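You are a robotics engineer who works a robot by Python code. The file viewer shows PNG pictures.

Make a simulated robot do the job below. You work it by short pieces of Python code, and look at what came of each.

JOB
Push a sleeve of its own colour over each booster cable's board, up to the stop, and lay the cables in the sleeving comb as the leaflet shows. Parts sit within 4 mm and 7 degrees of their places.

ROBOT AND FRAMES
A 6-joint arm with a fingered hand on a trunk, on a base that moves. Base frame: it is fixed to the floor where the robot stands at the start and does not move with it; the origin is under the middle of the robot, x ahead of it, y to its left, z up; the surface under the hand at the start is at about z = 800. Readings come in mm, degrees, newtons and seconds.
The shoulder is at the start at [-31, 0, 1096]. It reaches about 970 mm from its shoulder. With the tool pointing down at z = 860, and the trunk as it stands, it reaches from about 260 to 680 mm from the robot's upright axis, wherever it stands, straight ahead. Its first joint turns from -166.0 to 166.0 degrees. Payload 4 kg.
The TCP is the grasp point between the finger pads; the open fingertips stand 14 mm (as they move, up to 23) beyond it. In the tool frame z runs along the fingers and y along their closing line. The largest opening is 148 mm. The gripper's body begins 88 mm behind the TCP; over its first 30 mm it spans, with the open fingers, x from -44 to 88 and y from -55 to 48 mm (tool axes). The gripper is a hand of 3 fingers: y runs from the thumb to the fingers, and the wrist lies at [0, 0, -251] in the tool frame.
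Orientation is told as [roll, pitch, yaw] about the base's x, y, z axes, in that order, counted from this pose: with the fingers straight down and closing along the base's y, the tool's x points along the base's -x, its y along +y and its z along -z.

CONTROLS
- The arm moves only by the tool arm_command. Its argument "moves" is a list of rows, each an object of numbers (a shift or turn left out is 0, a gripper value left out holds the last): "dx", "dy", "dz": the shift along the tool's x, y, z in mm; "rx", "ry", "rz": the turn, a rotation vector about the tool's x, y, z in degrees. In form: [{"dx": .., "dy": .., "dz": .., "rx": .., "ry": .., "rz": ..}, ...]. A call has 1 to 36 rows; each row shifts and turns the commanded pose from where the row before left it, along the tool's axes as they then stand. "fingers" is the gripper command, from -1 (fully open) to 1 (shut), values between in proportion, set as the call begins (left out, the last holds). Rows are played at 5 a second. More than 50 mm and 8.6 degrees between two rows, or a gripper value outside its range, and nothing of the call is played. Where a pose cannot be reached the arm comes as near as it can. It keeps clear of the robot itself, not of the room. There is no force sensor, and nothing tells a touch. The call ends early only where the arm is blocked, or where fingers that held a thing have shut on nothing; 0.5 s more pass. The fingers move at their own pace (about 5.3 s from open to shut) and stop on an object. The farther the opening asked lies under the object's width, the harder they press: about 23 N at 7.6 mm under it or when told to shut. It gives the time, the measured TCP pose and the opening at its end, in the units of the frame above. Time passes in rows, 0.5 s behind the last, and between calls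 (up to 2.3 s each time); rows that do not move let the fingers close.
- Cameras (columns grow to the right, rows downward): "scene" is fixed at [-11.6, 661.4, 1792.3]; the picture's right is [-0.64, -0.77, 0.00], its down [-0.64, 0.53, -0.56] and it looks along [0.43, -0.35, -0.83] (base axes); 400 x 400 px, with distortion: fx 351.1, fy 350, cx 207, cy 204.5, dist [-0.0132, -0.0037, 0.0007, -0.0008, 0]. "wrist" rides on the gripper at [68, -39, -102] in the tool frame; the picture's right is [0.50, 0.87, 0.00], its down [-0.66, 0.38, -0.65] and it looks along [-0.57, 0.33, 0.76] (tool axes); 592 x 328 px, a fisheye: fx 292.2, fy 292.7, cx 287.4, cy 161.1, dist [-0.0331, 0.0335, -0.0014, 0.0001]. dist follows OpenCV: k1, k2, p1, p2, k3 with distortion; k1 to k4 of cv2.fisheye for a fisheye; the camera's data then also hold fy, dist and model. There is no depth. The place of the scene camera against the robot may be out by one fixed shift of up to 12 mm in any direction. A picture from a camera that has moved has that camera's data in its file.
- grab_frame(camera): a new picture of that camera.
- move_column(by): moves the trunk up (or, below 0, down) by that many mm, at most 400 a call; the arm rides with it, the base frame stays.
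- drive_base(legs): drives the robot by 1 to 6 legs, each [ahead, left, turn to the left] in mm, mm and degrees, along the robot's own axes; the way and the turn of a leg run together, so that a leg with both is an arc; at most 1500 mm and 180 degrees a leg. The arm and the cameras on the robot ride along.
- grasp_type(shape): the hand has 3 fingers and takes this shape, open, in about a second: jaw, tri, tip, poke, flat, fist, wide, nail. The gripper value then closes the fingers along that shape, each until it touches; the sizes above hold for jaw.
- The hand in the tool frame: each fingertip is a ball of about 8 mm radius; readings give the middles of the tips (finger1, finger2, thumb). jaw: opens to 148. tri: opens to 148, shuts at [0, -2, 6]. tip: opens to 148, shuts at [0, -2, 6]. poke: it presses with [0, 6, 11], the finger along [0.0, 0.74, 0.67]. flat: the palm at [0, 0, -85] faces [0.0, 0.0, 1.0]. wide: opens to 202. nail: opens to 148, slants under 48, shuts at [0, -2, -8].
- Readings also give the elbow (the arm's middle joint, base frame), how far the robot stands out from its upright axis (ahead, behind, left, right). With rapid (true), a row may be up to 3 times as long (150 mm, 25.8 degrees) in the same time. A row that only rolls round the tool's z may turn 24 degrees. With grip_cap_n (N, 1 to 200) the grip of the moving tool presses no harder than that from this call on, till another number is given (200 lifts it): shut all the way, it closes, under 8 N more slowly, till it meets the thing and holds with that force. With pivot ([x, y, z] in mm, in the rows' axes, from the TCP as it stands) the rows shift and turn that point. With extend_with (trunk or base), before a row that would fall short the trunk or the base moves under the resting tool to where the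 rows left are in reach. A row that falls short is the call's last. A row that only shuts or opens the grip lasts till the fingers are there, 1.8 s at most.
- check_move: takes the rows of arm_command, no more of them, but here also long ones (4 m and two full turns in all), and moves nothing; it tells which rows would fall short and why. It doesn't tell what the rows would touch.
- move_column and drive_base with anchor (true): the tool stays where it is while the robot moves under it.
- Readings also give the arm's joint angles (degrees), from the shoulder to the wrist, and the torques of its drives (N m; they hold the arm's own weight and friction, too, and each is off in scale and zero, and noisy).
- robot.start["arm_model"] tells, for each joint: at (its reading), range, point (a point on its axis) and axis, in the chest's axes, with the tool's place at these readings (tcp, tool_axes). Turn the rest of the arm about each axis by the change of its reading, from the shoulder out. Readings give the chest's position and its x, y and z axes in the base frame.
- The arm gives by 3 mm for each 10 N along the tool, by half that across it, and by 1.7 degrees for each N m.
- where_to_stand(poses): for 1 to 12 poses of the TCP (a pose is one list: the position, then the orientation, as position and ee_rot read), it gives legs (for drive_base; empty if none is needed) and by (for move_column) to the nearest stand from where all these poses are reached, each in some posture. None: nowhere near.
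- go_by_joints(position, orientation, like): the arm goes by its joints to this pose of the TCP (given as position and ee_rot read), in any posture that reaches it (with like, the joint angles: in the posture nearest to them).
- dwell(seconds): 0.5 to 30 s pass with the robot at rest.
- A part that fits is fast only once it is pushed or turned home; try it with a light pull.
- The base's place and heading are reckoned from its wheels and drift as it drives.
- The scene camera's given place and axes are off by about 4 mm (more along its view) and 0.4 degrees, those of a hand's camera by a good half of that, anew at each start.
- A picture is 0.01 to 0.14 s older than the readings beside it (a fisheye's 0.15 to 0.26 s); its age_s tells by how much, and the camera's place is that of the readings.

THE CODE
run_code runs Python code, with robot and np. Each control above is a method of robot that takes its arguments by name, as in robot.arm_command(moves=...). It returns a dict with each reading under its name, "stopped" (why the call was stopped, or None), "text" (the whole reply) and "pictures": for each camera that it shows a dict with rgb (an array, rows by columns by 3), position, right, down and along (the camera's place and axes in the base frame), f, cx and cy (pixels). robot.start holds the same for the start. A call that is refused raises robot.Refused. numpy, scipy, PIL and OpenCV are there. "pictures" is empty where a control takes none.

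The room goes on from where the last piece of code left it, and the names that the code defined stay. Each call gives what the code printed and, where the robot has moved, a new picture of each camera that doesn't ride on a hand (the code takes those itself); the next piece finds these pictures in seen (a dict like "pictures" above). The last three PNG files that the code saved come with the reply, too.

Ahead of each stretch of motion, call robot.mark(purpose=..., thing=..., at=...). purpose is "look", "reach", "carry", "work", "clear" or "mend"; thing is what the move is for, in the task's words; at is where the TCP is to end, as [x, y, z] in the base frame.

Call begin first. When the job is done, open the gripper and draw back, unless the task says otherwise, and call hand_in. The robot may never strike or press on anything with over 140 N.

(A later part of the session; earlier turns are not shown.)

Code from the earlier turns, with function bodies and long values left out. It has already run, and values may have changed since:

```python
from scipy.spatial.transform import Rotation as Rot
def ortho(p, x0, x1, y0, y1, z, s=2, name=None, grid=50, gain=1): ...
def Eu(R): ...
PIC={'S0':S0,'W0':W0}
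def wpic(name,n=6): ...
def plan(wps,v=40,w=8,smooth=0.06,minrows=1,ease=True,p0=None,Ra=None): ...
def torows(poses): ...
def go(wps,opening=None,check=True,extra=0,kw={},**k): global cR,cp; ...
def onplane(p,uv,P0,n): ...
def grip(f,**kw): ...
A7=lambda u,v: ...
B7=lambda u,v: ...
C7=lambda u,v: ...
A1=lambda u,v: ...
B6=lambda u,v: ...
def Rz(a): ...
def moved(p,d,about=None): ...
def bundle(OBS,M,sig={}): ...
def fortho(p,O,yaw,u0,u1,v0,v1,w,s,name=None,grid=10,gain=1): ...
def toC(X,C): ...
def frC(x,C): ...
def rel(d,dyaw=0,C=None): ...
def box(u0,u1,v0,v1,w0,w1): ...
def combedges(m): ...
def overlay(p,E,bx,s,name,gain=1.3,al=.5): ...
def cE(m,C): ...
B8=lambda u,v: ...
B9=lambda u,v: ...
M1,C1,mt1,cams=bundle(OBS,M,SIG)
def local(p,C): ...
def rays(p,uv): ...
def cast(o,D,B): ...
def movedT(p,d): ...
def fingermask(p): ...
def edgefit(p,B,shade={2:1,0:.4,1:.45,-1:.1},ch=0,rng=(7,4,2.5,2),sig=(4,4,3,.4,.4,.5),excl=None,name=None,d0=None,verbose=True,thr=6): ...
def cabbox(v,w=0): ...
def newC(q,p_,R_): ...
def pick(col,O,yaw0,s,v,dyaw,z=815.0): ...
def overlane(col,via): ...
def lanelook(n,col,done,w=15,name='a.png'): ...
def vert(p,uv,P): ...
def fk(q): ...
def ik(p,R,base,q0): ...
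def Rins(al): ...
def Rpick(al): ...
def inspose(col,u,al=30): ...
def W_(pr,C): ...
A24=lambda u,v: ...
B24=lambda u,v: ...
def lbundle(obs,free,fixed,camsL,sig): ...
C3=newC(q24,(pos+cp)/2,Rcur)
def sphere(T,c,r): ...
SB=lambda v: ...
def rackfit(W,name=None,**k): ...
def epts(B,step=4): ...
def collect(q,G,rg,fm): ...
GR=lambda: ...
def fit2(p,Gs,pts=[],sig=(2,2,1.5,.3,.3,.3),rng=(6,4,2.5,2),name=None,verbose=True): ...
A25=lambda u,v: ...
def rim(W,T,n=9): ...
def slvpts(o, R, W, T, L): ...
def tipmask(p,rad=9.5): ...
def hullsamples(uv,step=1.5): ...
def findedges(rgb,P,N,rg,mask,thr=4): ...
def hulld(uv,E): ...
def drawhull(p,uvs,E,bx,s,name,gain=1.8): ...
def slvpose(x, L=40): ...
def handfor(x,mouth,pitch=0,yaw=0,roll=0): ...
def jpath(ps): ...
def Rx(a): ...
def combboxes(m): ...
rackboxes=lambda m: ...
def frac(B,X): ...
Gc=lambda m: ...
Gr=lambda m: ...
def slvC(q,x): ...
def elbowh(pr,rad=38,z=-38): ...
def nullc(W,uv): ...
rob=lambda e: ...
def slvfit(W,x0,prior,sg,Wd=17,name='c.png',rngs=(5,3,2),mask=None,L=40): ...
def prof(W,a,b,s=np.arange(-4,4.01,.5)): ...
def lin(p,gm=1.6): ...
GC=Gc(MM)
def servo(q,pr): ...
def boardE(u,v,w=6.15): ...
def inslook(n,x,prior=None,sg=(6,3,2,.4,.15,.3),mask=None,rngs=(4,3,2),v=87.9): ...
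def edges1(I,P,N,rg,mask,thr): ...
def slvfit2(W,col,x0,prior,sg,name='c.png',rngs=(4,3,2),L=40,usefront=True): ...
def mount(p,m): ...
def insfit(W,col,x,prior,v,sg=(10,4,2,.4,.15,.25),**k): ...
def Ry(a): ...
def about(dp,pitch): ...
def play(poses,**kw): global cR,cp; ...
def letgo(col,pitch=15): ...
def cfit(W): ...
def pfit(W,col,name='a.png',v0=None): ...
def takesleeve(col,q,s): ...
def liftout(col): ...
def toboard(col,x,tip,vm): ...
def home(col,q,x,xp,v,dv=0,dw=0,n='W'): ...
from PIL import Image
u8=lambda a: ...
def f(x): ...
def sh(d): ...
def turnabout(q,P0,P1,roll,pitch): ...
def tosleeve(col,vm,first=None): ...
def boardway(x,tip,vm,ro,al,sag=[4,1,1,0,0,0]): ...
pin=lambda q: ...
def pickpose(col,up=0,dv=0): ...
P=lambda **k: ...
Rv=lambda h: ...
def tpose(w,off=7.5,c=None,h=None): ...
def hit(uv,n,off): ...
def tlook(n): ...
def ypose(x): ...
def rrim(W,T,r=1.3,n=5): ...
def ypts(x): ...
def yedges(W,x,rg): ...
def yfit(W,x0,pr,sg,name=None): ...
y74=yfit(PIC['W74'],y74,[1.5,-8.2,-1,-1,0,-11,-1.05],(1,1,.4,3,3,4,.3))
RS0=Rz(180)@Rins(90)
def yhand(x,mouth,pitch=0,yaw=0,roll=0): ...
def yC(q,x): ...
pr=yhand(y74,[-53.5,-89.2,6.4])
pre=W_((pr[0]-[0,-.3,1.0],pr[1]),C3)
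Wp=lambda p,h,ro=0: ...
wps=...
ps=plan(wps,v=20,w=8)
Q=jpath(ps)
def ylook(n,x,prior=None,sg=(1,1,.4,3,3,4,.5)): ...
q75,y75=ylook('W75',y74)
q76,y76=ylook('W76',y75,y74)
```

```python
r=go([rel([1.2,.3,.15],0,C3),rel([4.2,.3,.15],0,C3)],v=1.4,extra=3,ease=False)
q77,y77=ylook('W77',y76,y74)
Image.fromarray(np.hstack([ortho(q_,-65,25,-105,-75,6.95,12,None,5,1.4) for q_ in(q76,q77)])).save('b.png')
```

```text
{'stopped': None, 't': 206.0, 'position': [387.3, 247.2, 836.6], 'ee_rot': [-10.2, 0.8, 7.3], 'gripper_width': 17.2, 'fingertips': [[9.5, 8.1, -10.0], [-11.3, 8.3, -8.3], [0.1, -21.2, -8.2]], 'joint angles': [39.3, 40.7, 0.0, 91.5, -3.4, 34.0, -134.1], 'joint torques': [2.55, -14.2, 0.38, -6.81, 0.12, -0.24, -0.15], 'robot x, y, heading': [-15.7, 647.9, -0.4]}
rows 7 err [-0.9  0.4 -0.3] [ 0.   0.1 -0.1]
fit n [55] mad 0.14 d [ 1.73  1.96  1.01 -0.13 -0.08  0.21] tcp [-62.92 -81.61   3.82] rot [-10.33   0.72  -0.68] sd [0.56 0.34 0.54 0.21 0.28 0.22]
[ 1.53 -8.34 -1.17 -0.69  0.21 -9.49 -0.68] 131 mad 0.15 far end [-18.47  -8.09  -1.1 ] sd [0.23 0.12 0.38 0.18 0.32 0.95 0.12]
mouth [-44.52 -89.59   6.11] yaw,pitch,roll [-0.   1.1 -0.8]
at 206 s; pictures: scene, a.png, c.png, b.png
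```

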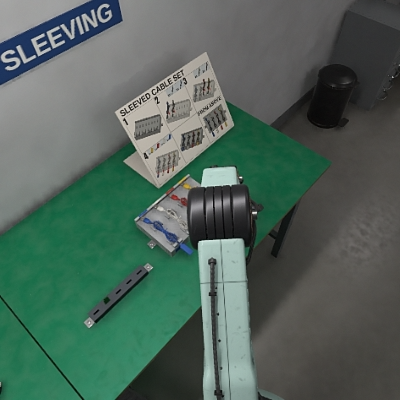

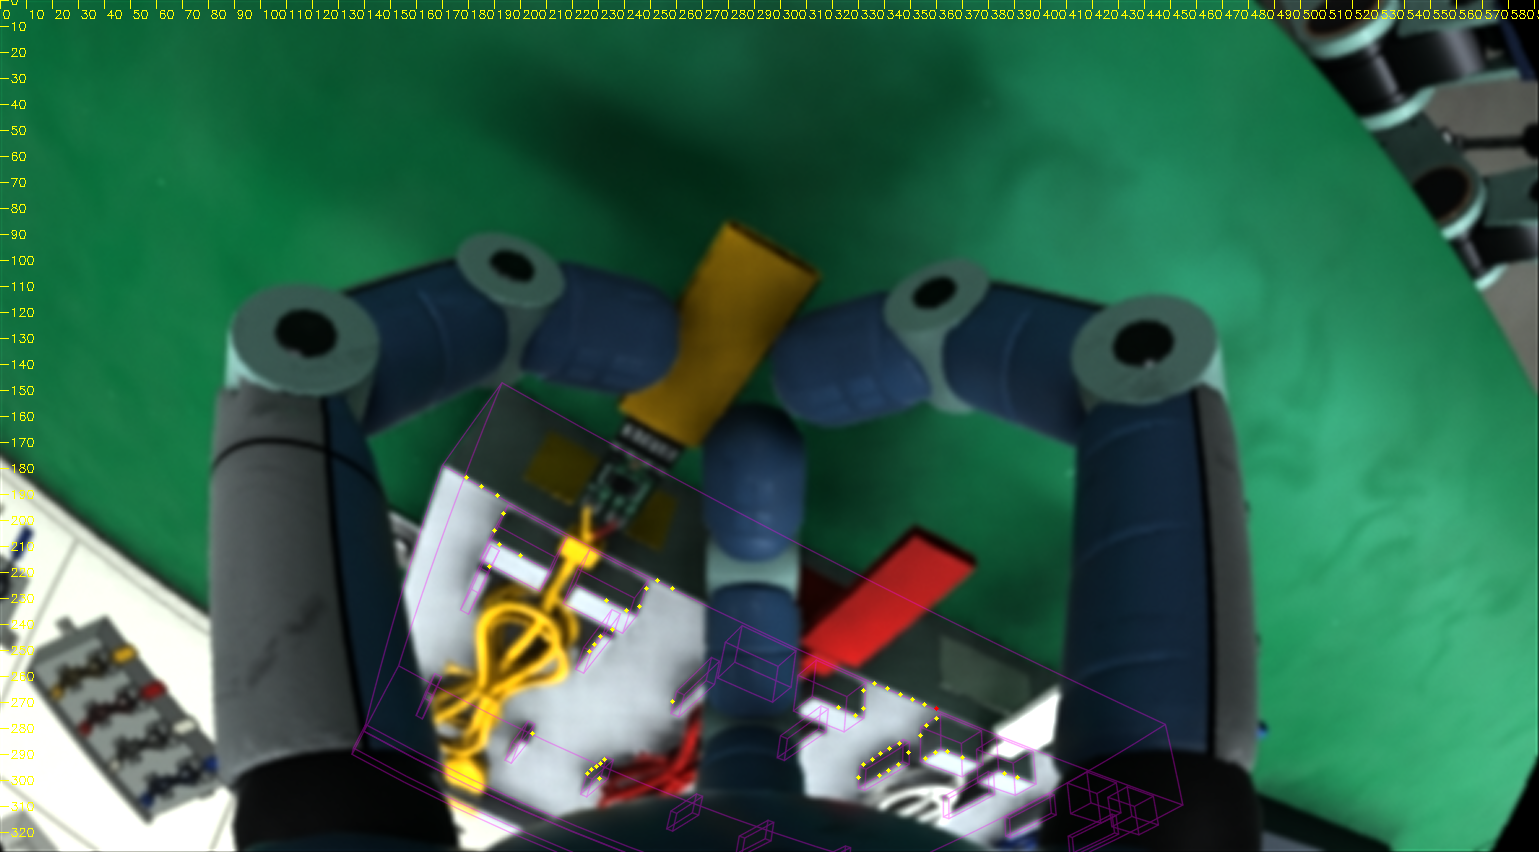

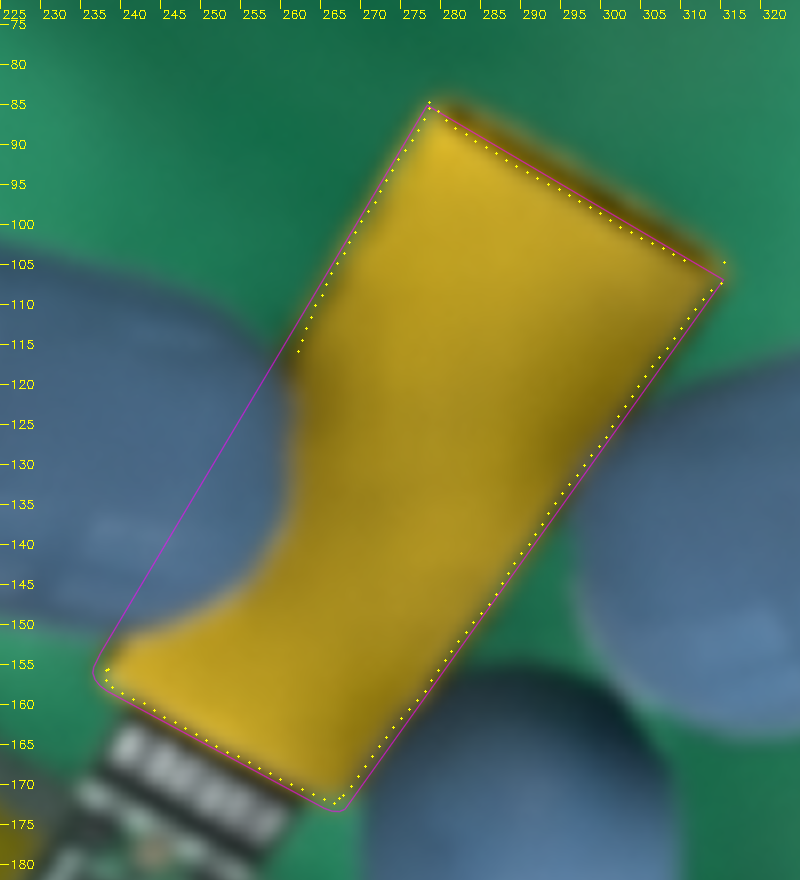

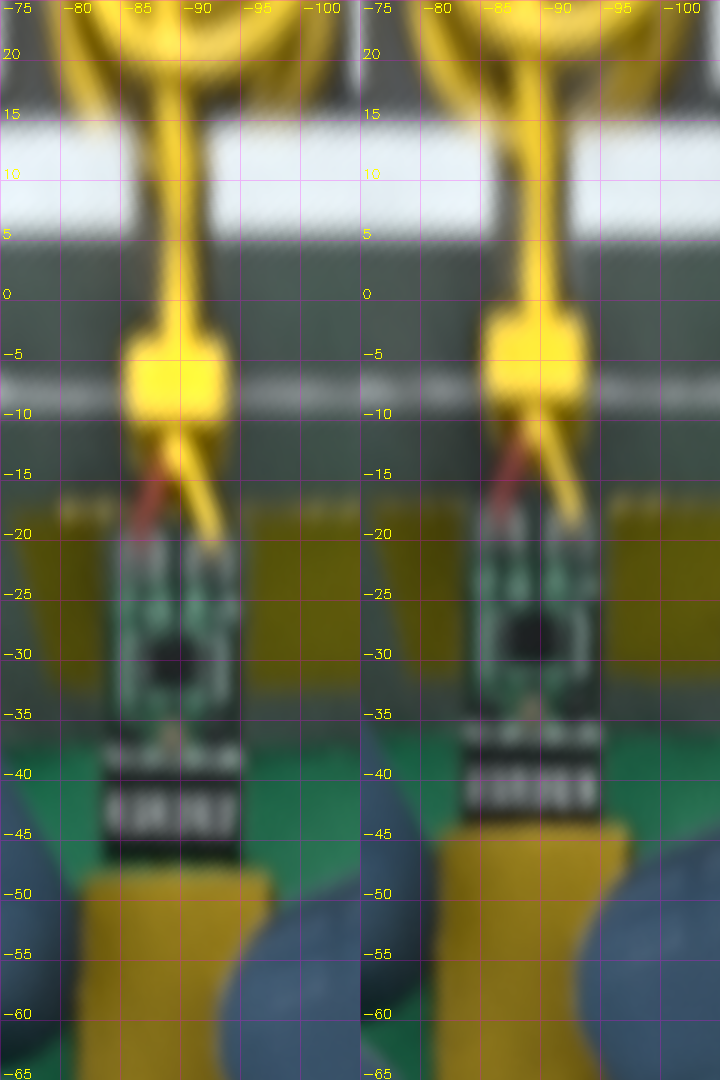

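```python
ps=[rel(d,0,C3) for d in ([-.4,.1,.35],[-.2,.15,.55],[.8,.15,.55],[1.8,.15,.55],[2.8,.15,.55],[2.8,.15,.55],[2.8,.15,.55],[2.8,.15,.55])]
r=play(ps)
q78,y78=ylook('W78',y77,y74)
Image.fromarray(np.hstack([ortho(q_,-65,25,-105,-75,6.95,12,None,5,1.4) for q_ in(q76,q77,q78)])).save('b.png')
```

```text
{'stopped': None, 't': 207.7, 'position': [390.7, 248.0, 838.0], 'ee_rot': [-10.2, 0.8, 7.3], 'gripper_width': 17.2, 'fingertips': [[10.8, 7.8, -10.1], [-11.3, 8.3, -8.3], [0.1, -21.2, -8.2]], 'joint angles': [39.1, 40.8, 0.0, 91.1, -3.4, 34.3, -133.9], 'joint torques': [2.56, -13.93, 0.45, -7.19, 0.1, -0.25, -0.13], 'robot x, y, heading': [-15.7, 647.9, -0.4]}
fit n [58] mad 0.16 d [ 0.89  1.88  0.51 -0.09 -0.1   0.2 ] tcp [-60.28 -81.39   4.72] rot [-10.29   0.7   -0.69] sd [0.51 0.33 0.51 0.2  0.28 0.21]
[ 1.42 -8.36 -1.16 -0.48 -0.47 -8.87 -0.65] 129 mad 0.2 far end [-18.58  -8.19  -1.32] sd [0.23 0.12 0.38 0.18 0.34 1.15 0.12]
mouth [-41.76 -89.44   7.25] yaw,pitch,roll [-0.1  0.3 -1.4]
at 208 s; pictures: scene, a.png, c.png, b.png
```

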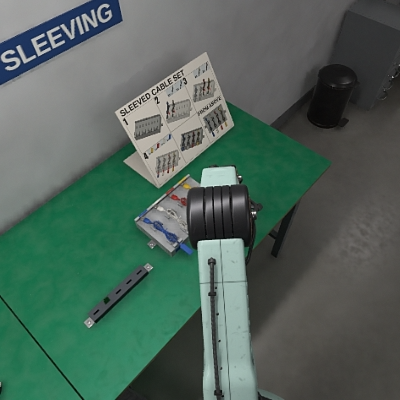

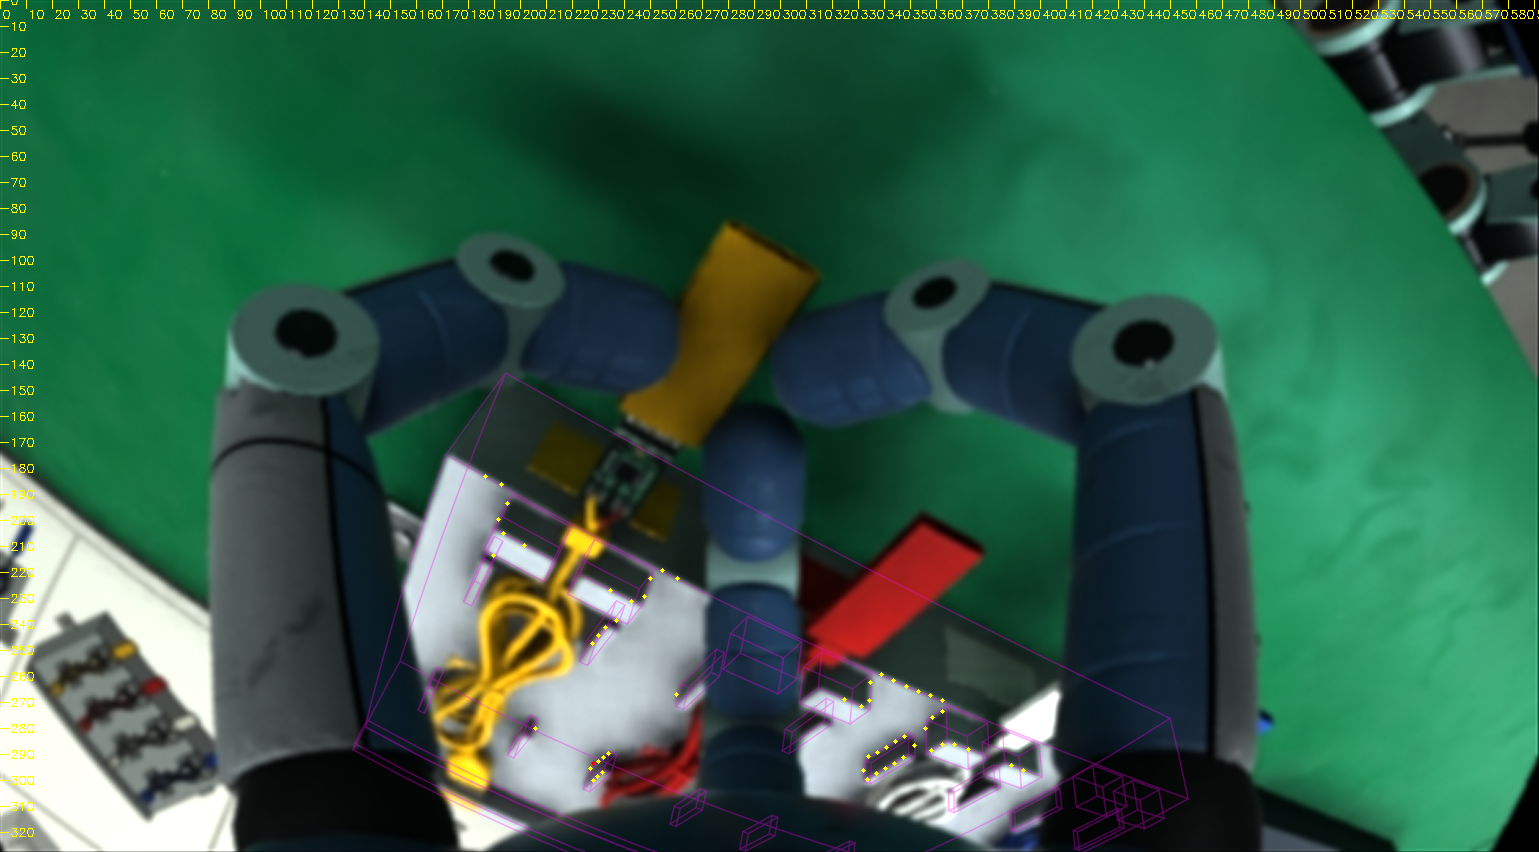

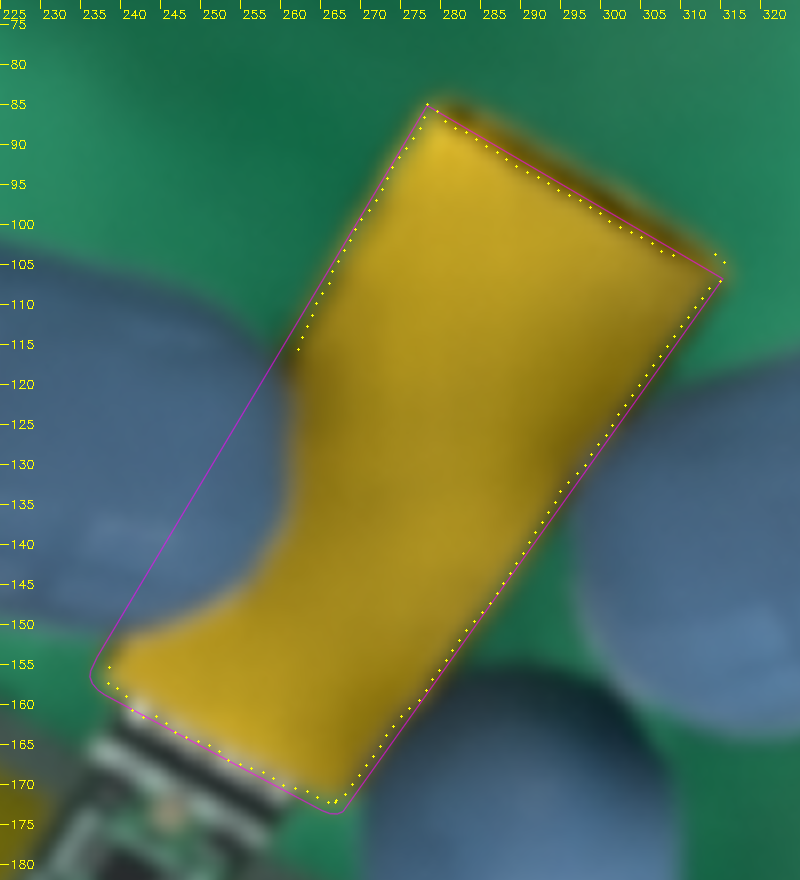

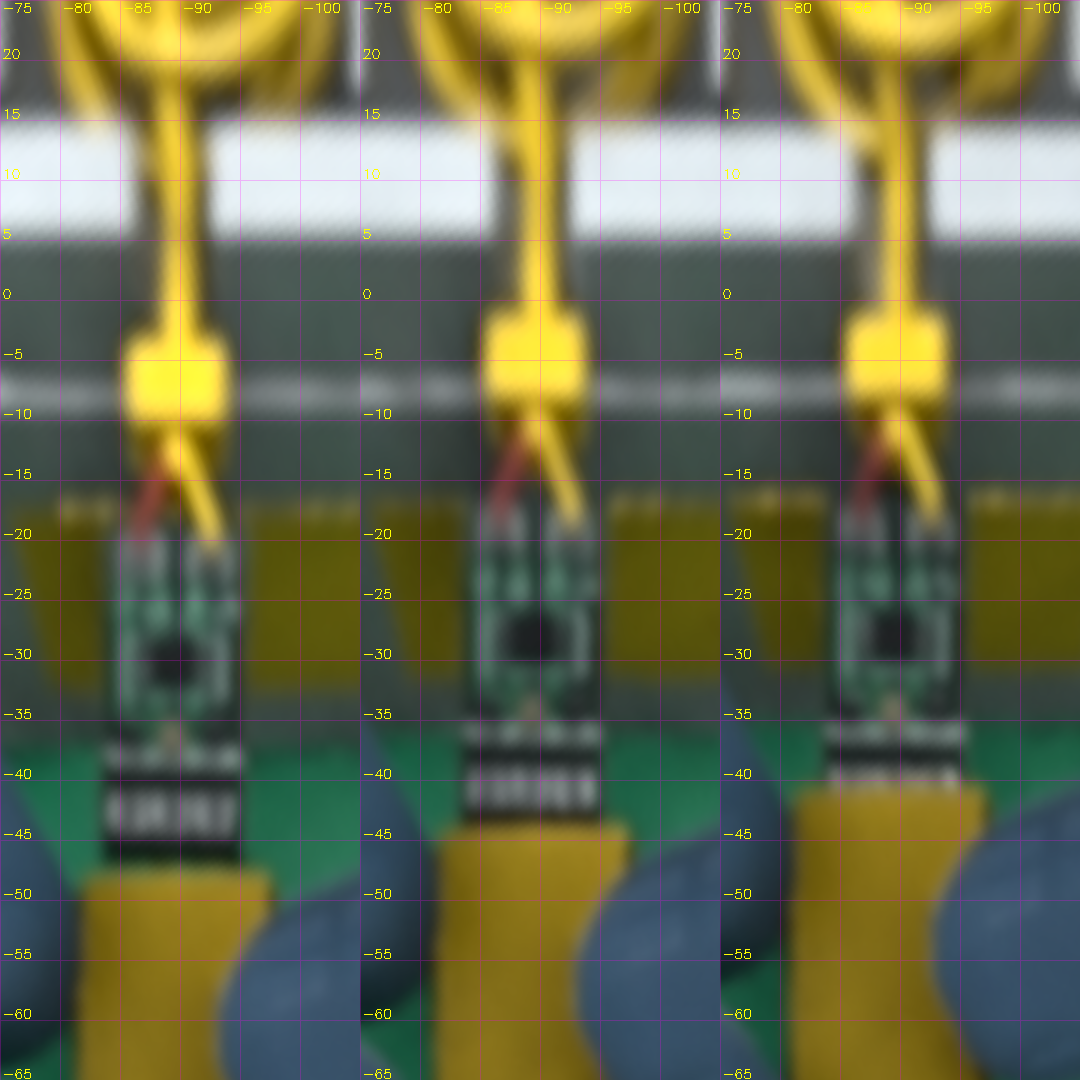

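```python
r=go([rel([6,0,-.3],0,C3),rel([27.5,-.2,-.35],0,C3)],v=3,extra=3)
q79,y79=ylook('W79',y77,y74)
Image.fromarray(np.hstack([ortho(q_,-65,25,-110,-55,6.95,11,None,5,1.4) for q_ in(q78,q79)])).save('b.png')
```

```text
{'stopped': None, 't': 210.6, 'position': [416.3, 251.7, 837.1], 'ee_rot': [-10.1, 0.6, 7.4], 'gripper_width': 17.9, 'fingertips': [[10.8, 7.8, -10.1], [-11.3, 8.3, -8.3], [0.1, -21.2, -8.2]], 'joint angles': [37.1, 42.9, 0.0, 86.2, -4.0, 37.2, -131.5], 'joint torques': [2.37, -14.38, 0.49, -7.12, 0.05, -0.24, -0.12], 'robot x, y, heading': [-15.7, 647.9, -0.4]}
rows 14 err [-1.9  0.6 -0. ] [ 0.2 -0.  -0. ]
fit n [53] mad 0.23 d [ 2.88  2.02  0.41 -0.09  0.02  0.06] tcp [-32.43 -81.33   3.72] rot [-10.19   0.62  -0.73] sd [0.43 0.31 0.5  0.2  0.15 0.17]
[ 1.48 -8.42 -1.15 -0.47 -0.77 -9.94 -0.66] 128 mad 0.16 far end [-18.51  -8.26  -1.42] sd [0.23 0.12 0.38 0.18 0.35 1.04 0.12]
mouth [-13.98 -89.45   6.37] yaw,pitch,roll [-0.1 -0.1 -0.2]
at 211 s; pictures: scene, a.png, c.png, b.png
```

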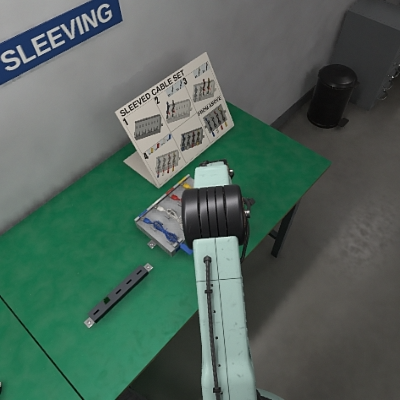

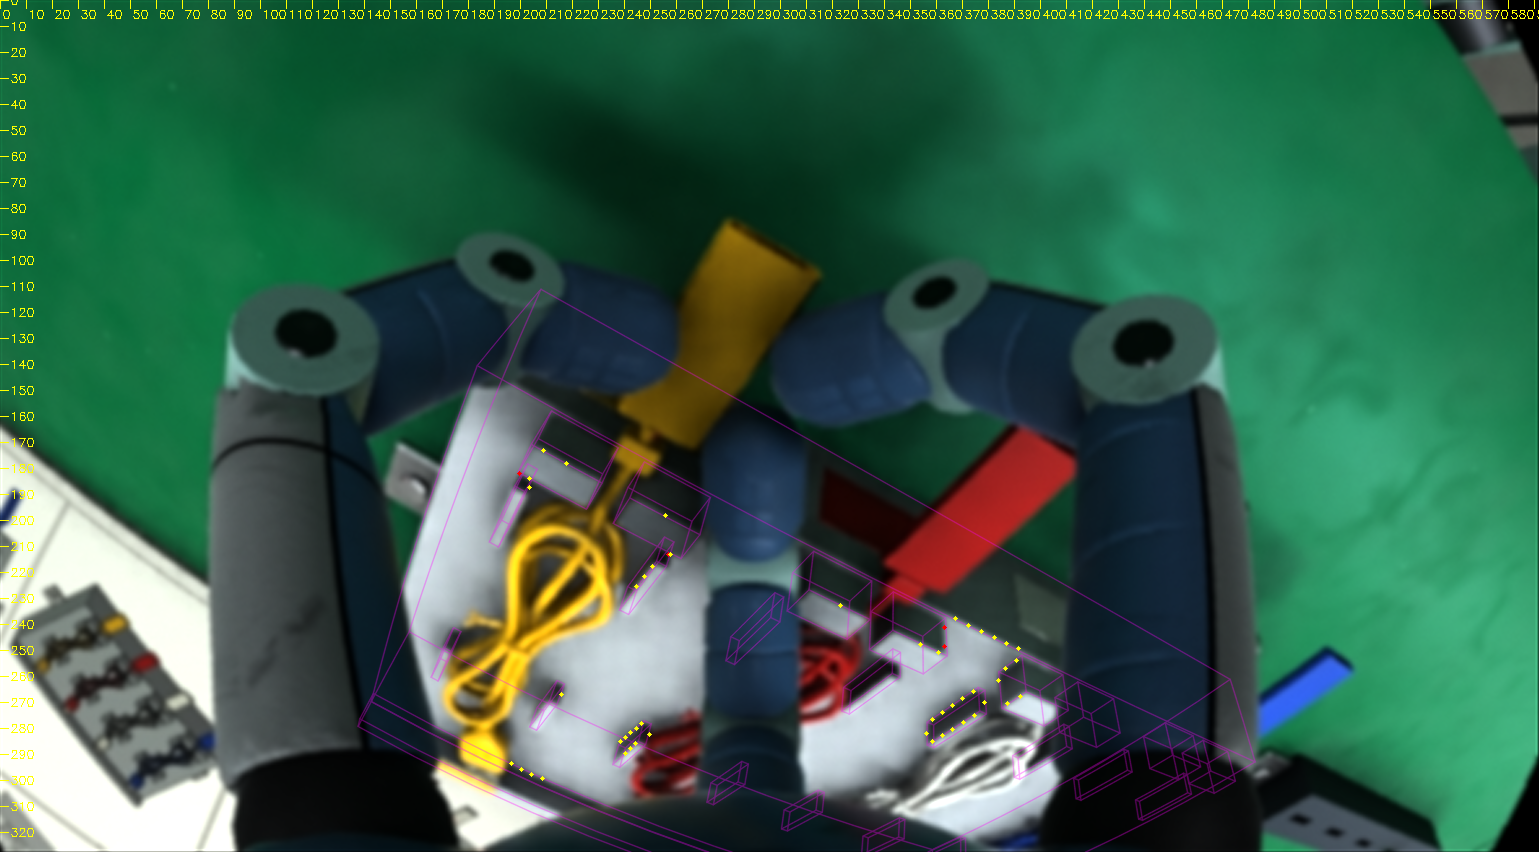

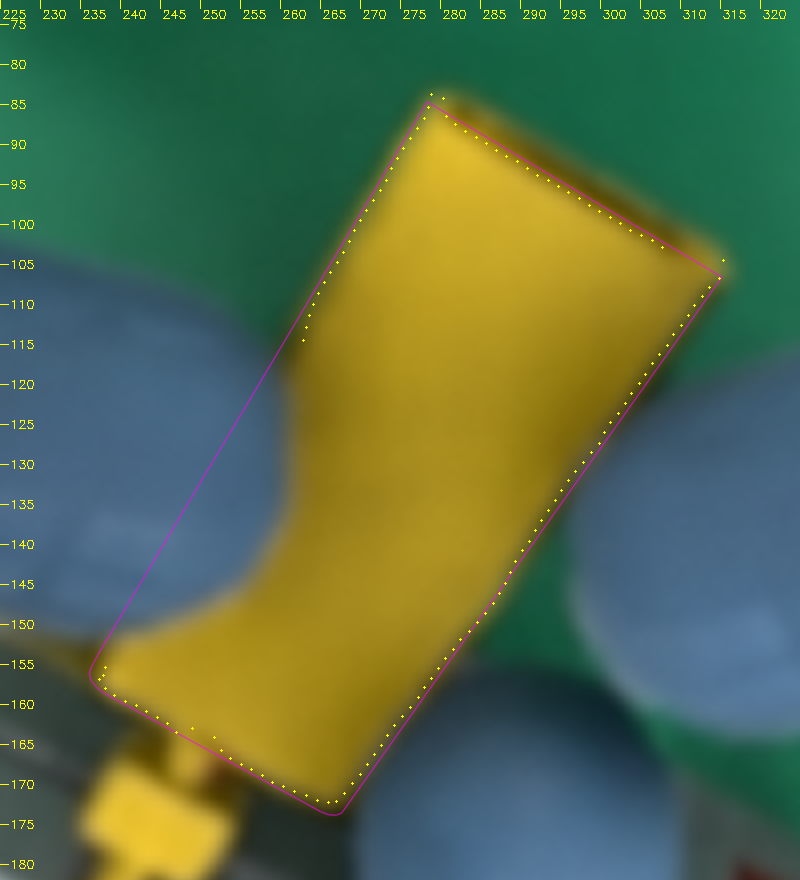

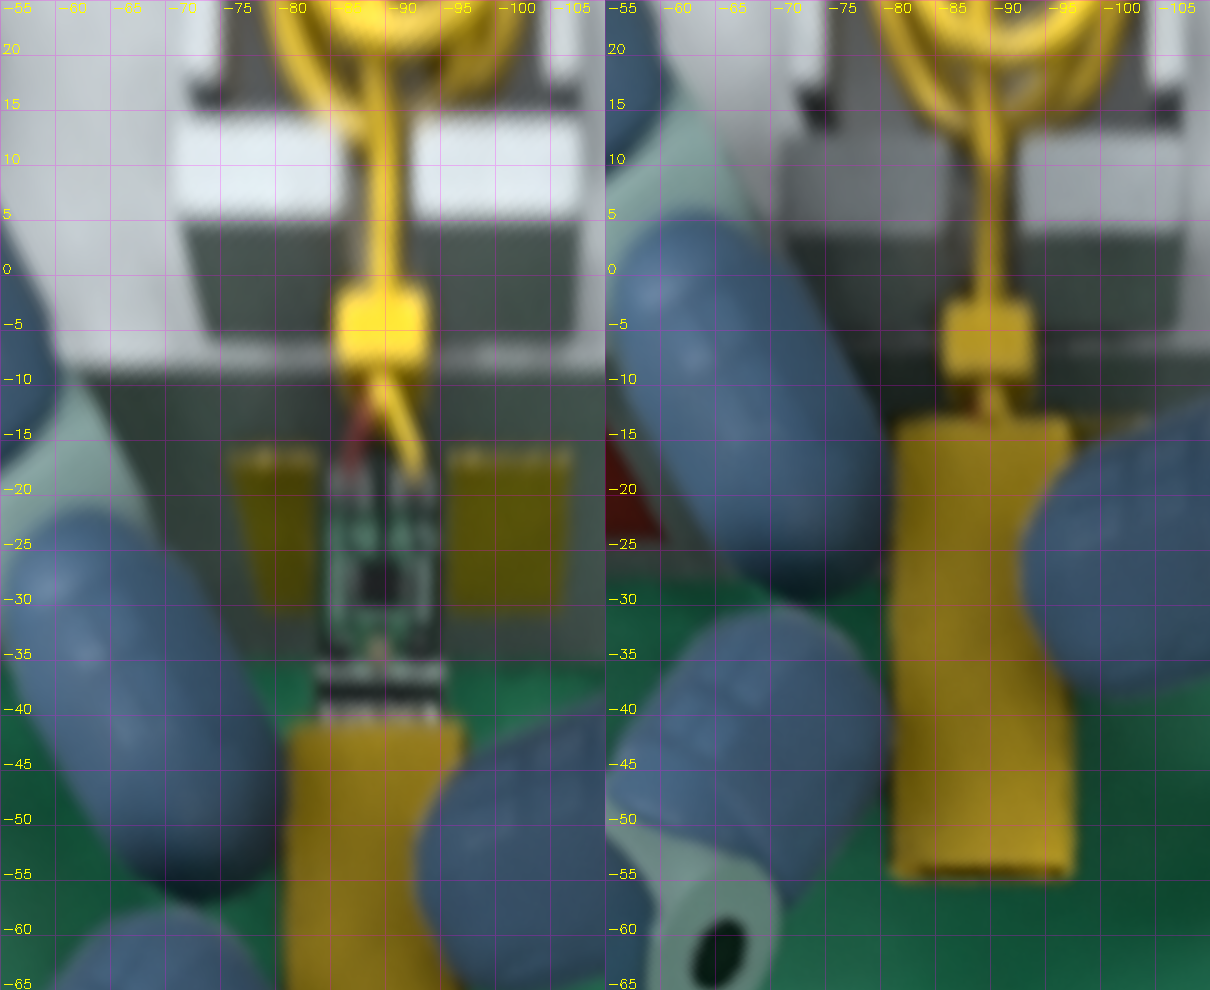

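```python
r=play([rel([a,0,.2*min(1,a/4)],0,C3) for a in (1.8,3.5,4.8,5.8,6.6,6.6,6.6,6.6)])
q80,y80=ylook('W80',y79,y74)
Image.fromarray(np.hstack([ortho(q_,-65,25,-110,-55,6.95,11,None,5,1.6) for q_ in(q79,q80)])).save('b.png')
```

```text
{'stopped': None, 't': 212.3, 'position': [422.6, 252.0, 837.4], 'ee_rot': [-10.1, 0.7, 7.3], 'gripper_width': 17.7, 'fingertips': [[10.8, 7.8, -10.1], [-8.3, 7.5, -10.1], [0.1, -21.2, -8.2]], 'joint angles': [36.7, 43.4, 0.0, 84.9, -4.1, 38.0, -130.9], 'joint torques': [0.14, -15.1, 0.51, -8.78, 0.35, -1.12, -0.15], 'robot x, y, heading': [-15.7, 647.9, -0.4]}
fit n [47] mad 0.18 d [ 2.41  2.36  0.66 -0.17 -0.07  0.07] tcp [-26.62 -81.61   4.26] rot [-10.26   0.62  -0.82] sd [0.41 0.31 0.53 0.23 0.15 0.18]
[  3.52  -8.41  -0.93  -0.27  -1.41 -10.93  -0.77] 130 mad 0.17 far end [-16.47  -8.32  -1.42] sd [0.23 0.12 0.38 0.19 0.37 1.02 0.12]
mouth [-10.24 -89.78   6.96] yaw,pitch,roll [-0.3 -0.7  0.7]
at 212 s; pictures: scene, a.png, c.png, b.png
```

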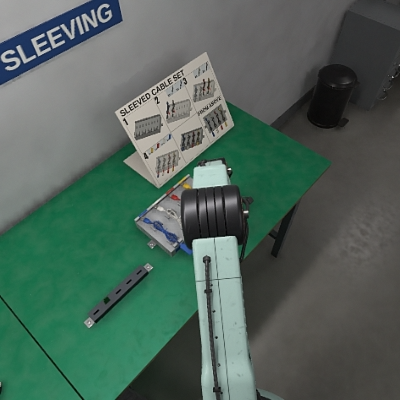

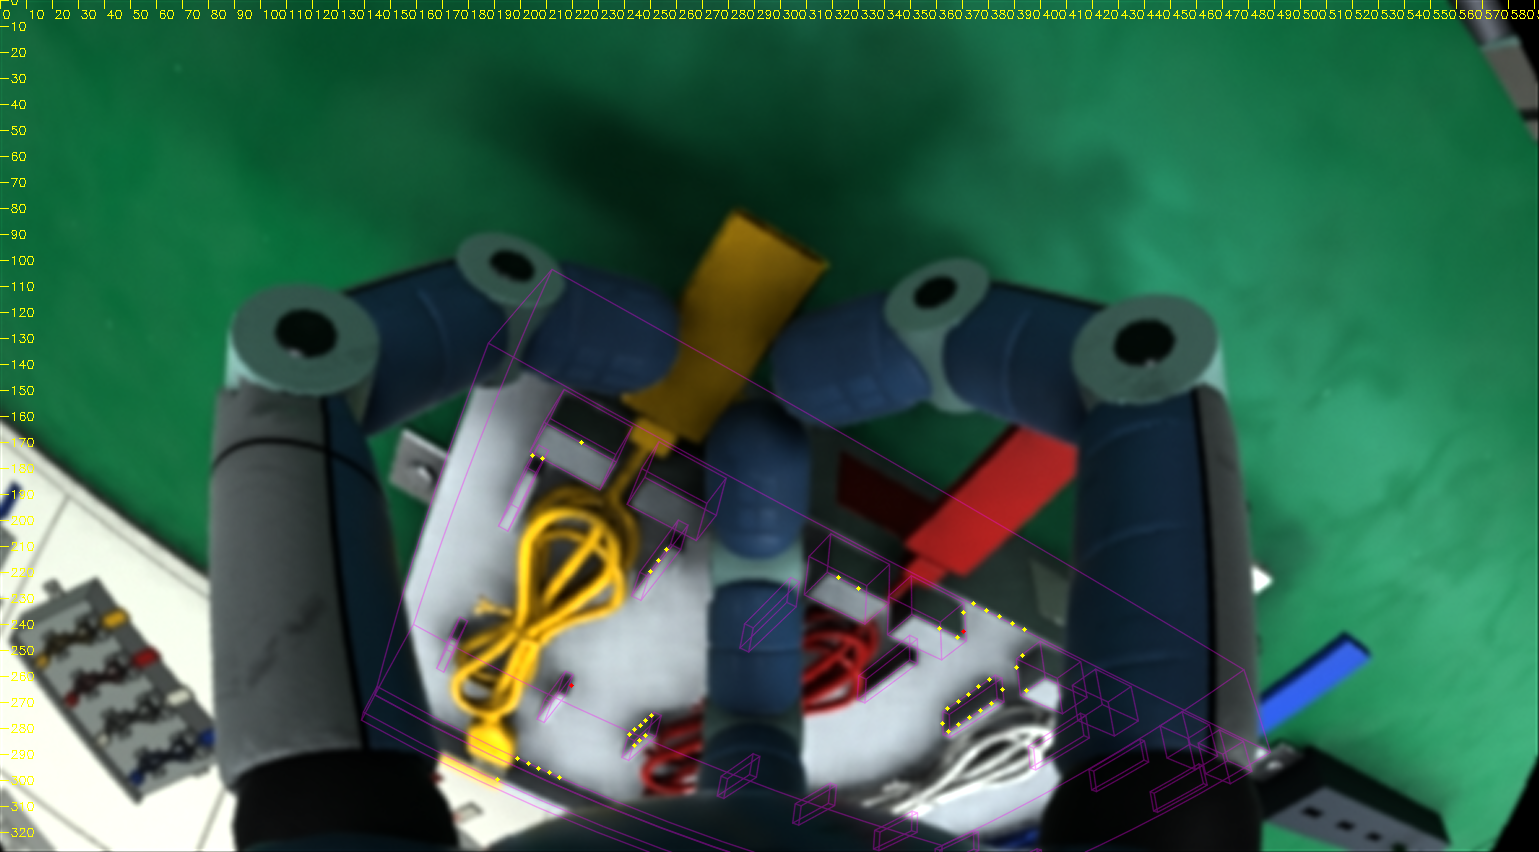

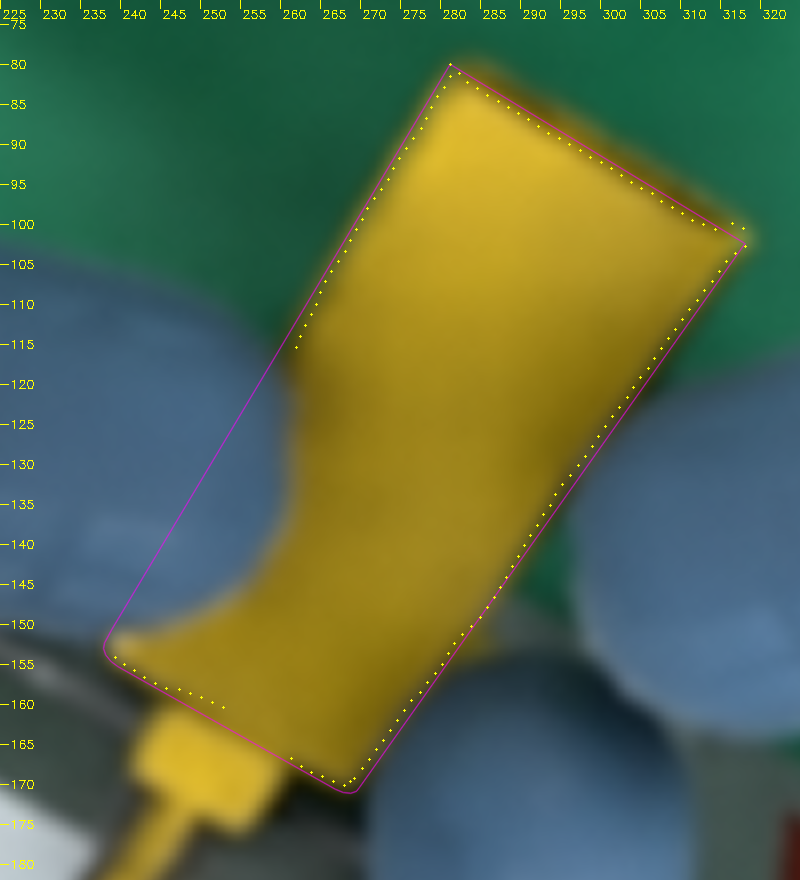

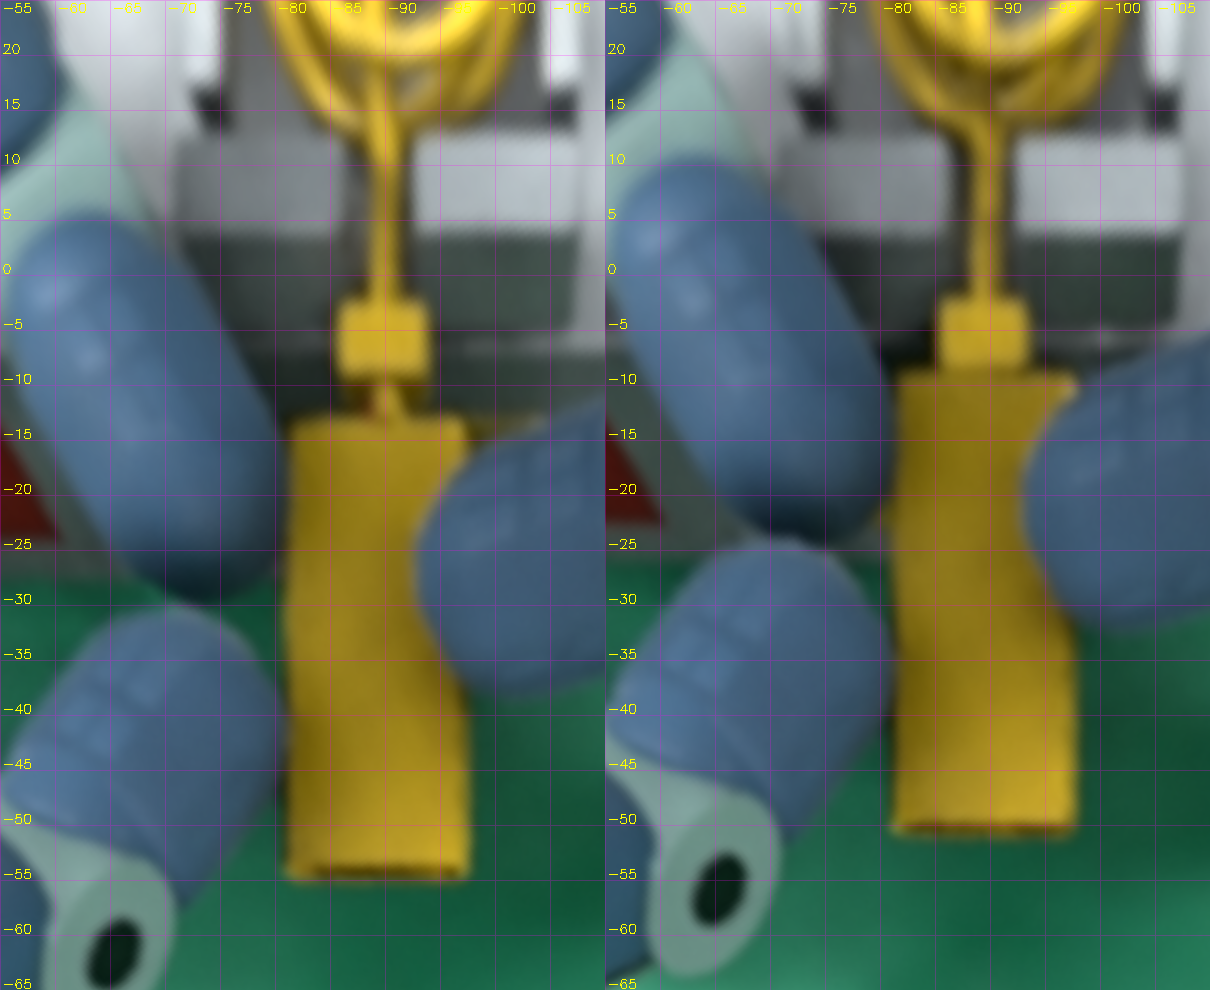

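```python
r=go([rel([-3.0,0,-.2],0,C3)],v=1.1,extra=3,ease=False)
q81,y81=ylook('W81',y80,y80)
Image.fromarray(np.hstack([ortho(q_,-65,25,-110,-55,6.95,11,None,5,1.6) for q_ in(q80,q81)])).save('b.png')
```

```text
{'stopped': None, 't': 213.6, 'position': [422.4, 251.7, 837.0], 'ee_rot': [-10.1, 0.7, 7.5], 'gripper_width': 17.4, 'fingertips': [[10.8, 7.8, -10.1], [-8.3, 7.5, -10.1], [0.1, -21.2, -8.2]], 'joint angles': [36.8, 43.2, 0.0, 85.4, -4.1, 37.7, -131.2], 'joint torques': [2.43, -14.5, 0.56, -7.38, 0.1, -0.18, -0.14], 'robot x, y, heading': [-15.7, 647.9, -0.4]}
rows 6 err [ 0.6  0.  -0.1] [0.2 0.1 0.1]
fit n [49] mad 0.13 d [ 1.07  2.57  1.04 -0.13 -0.06  0.01] tcp [-28.2  -81.67   4.24] rot [-10.23   0.64  -0.68] sd [0.42 0.31 0.52 0.22 0.15 0.18]
[  3.52  -8.42  -0.91  -0.24  -1.18 -11.04  -0.82] 136 mad 0.2 far end [-16.47  -8.34  -1.32] sd [0.23 0.12 0.38 0.18 0.36 1.06 0.12]
mouth [-11.79 -89.84   6.84] yaw,pitch,roll [-0.2 -0.5  0.8]
at 214 s; pictures: scene, a.png, c.png, b.png
```

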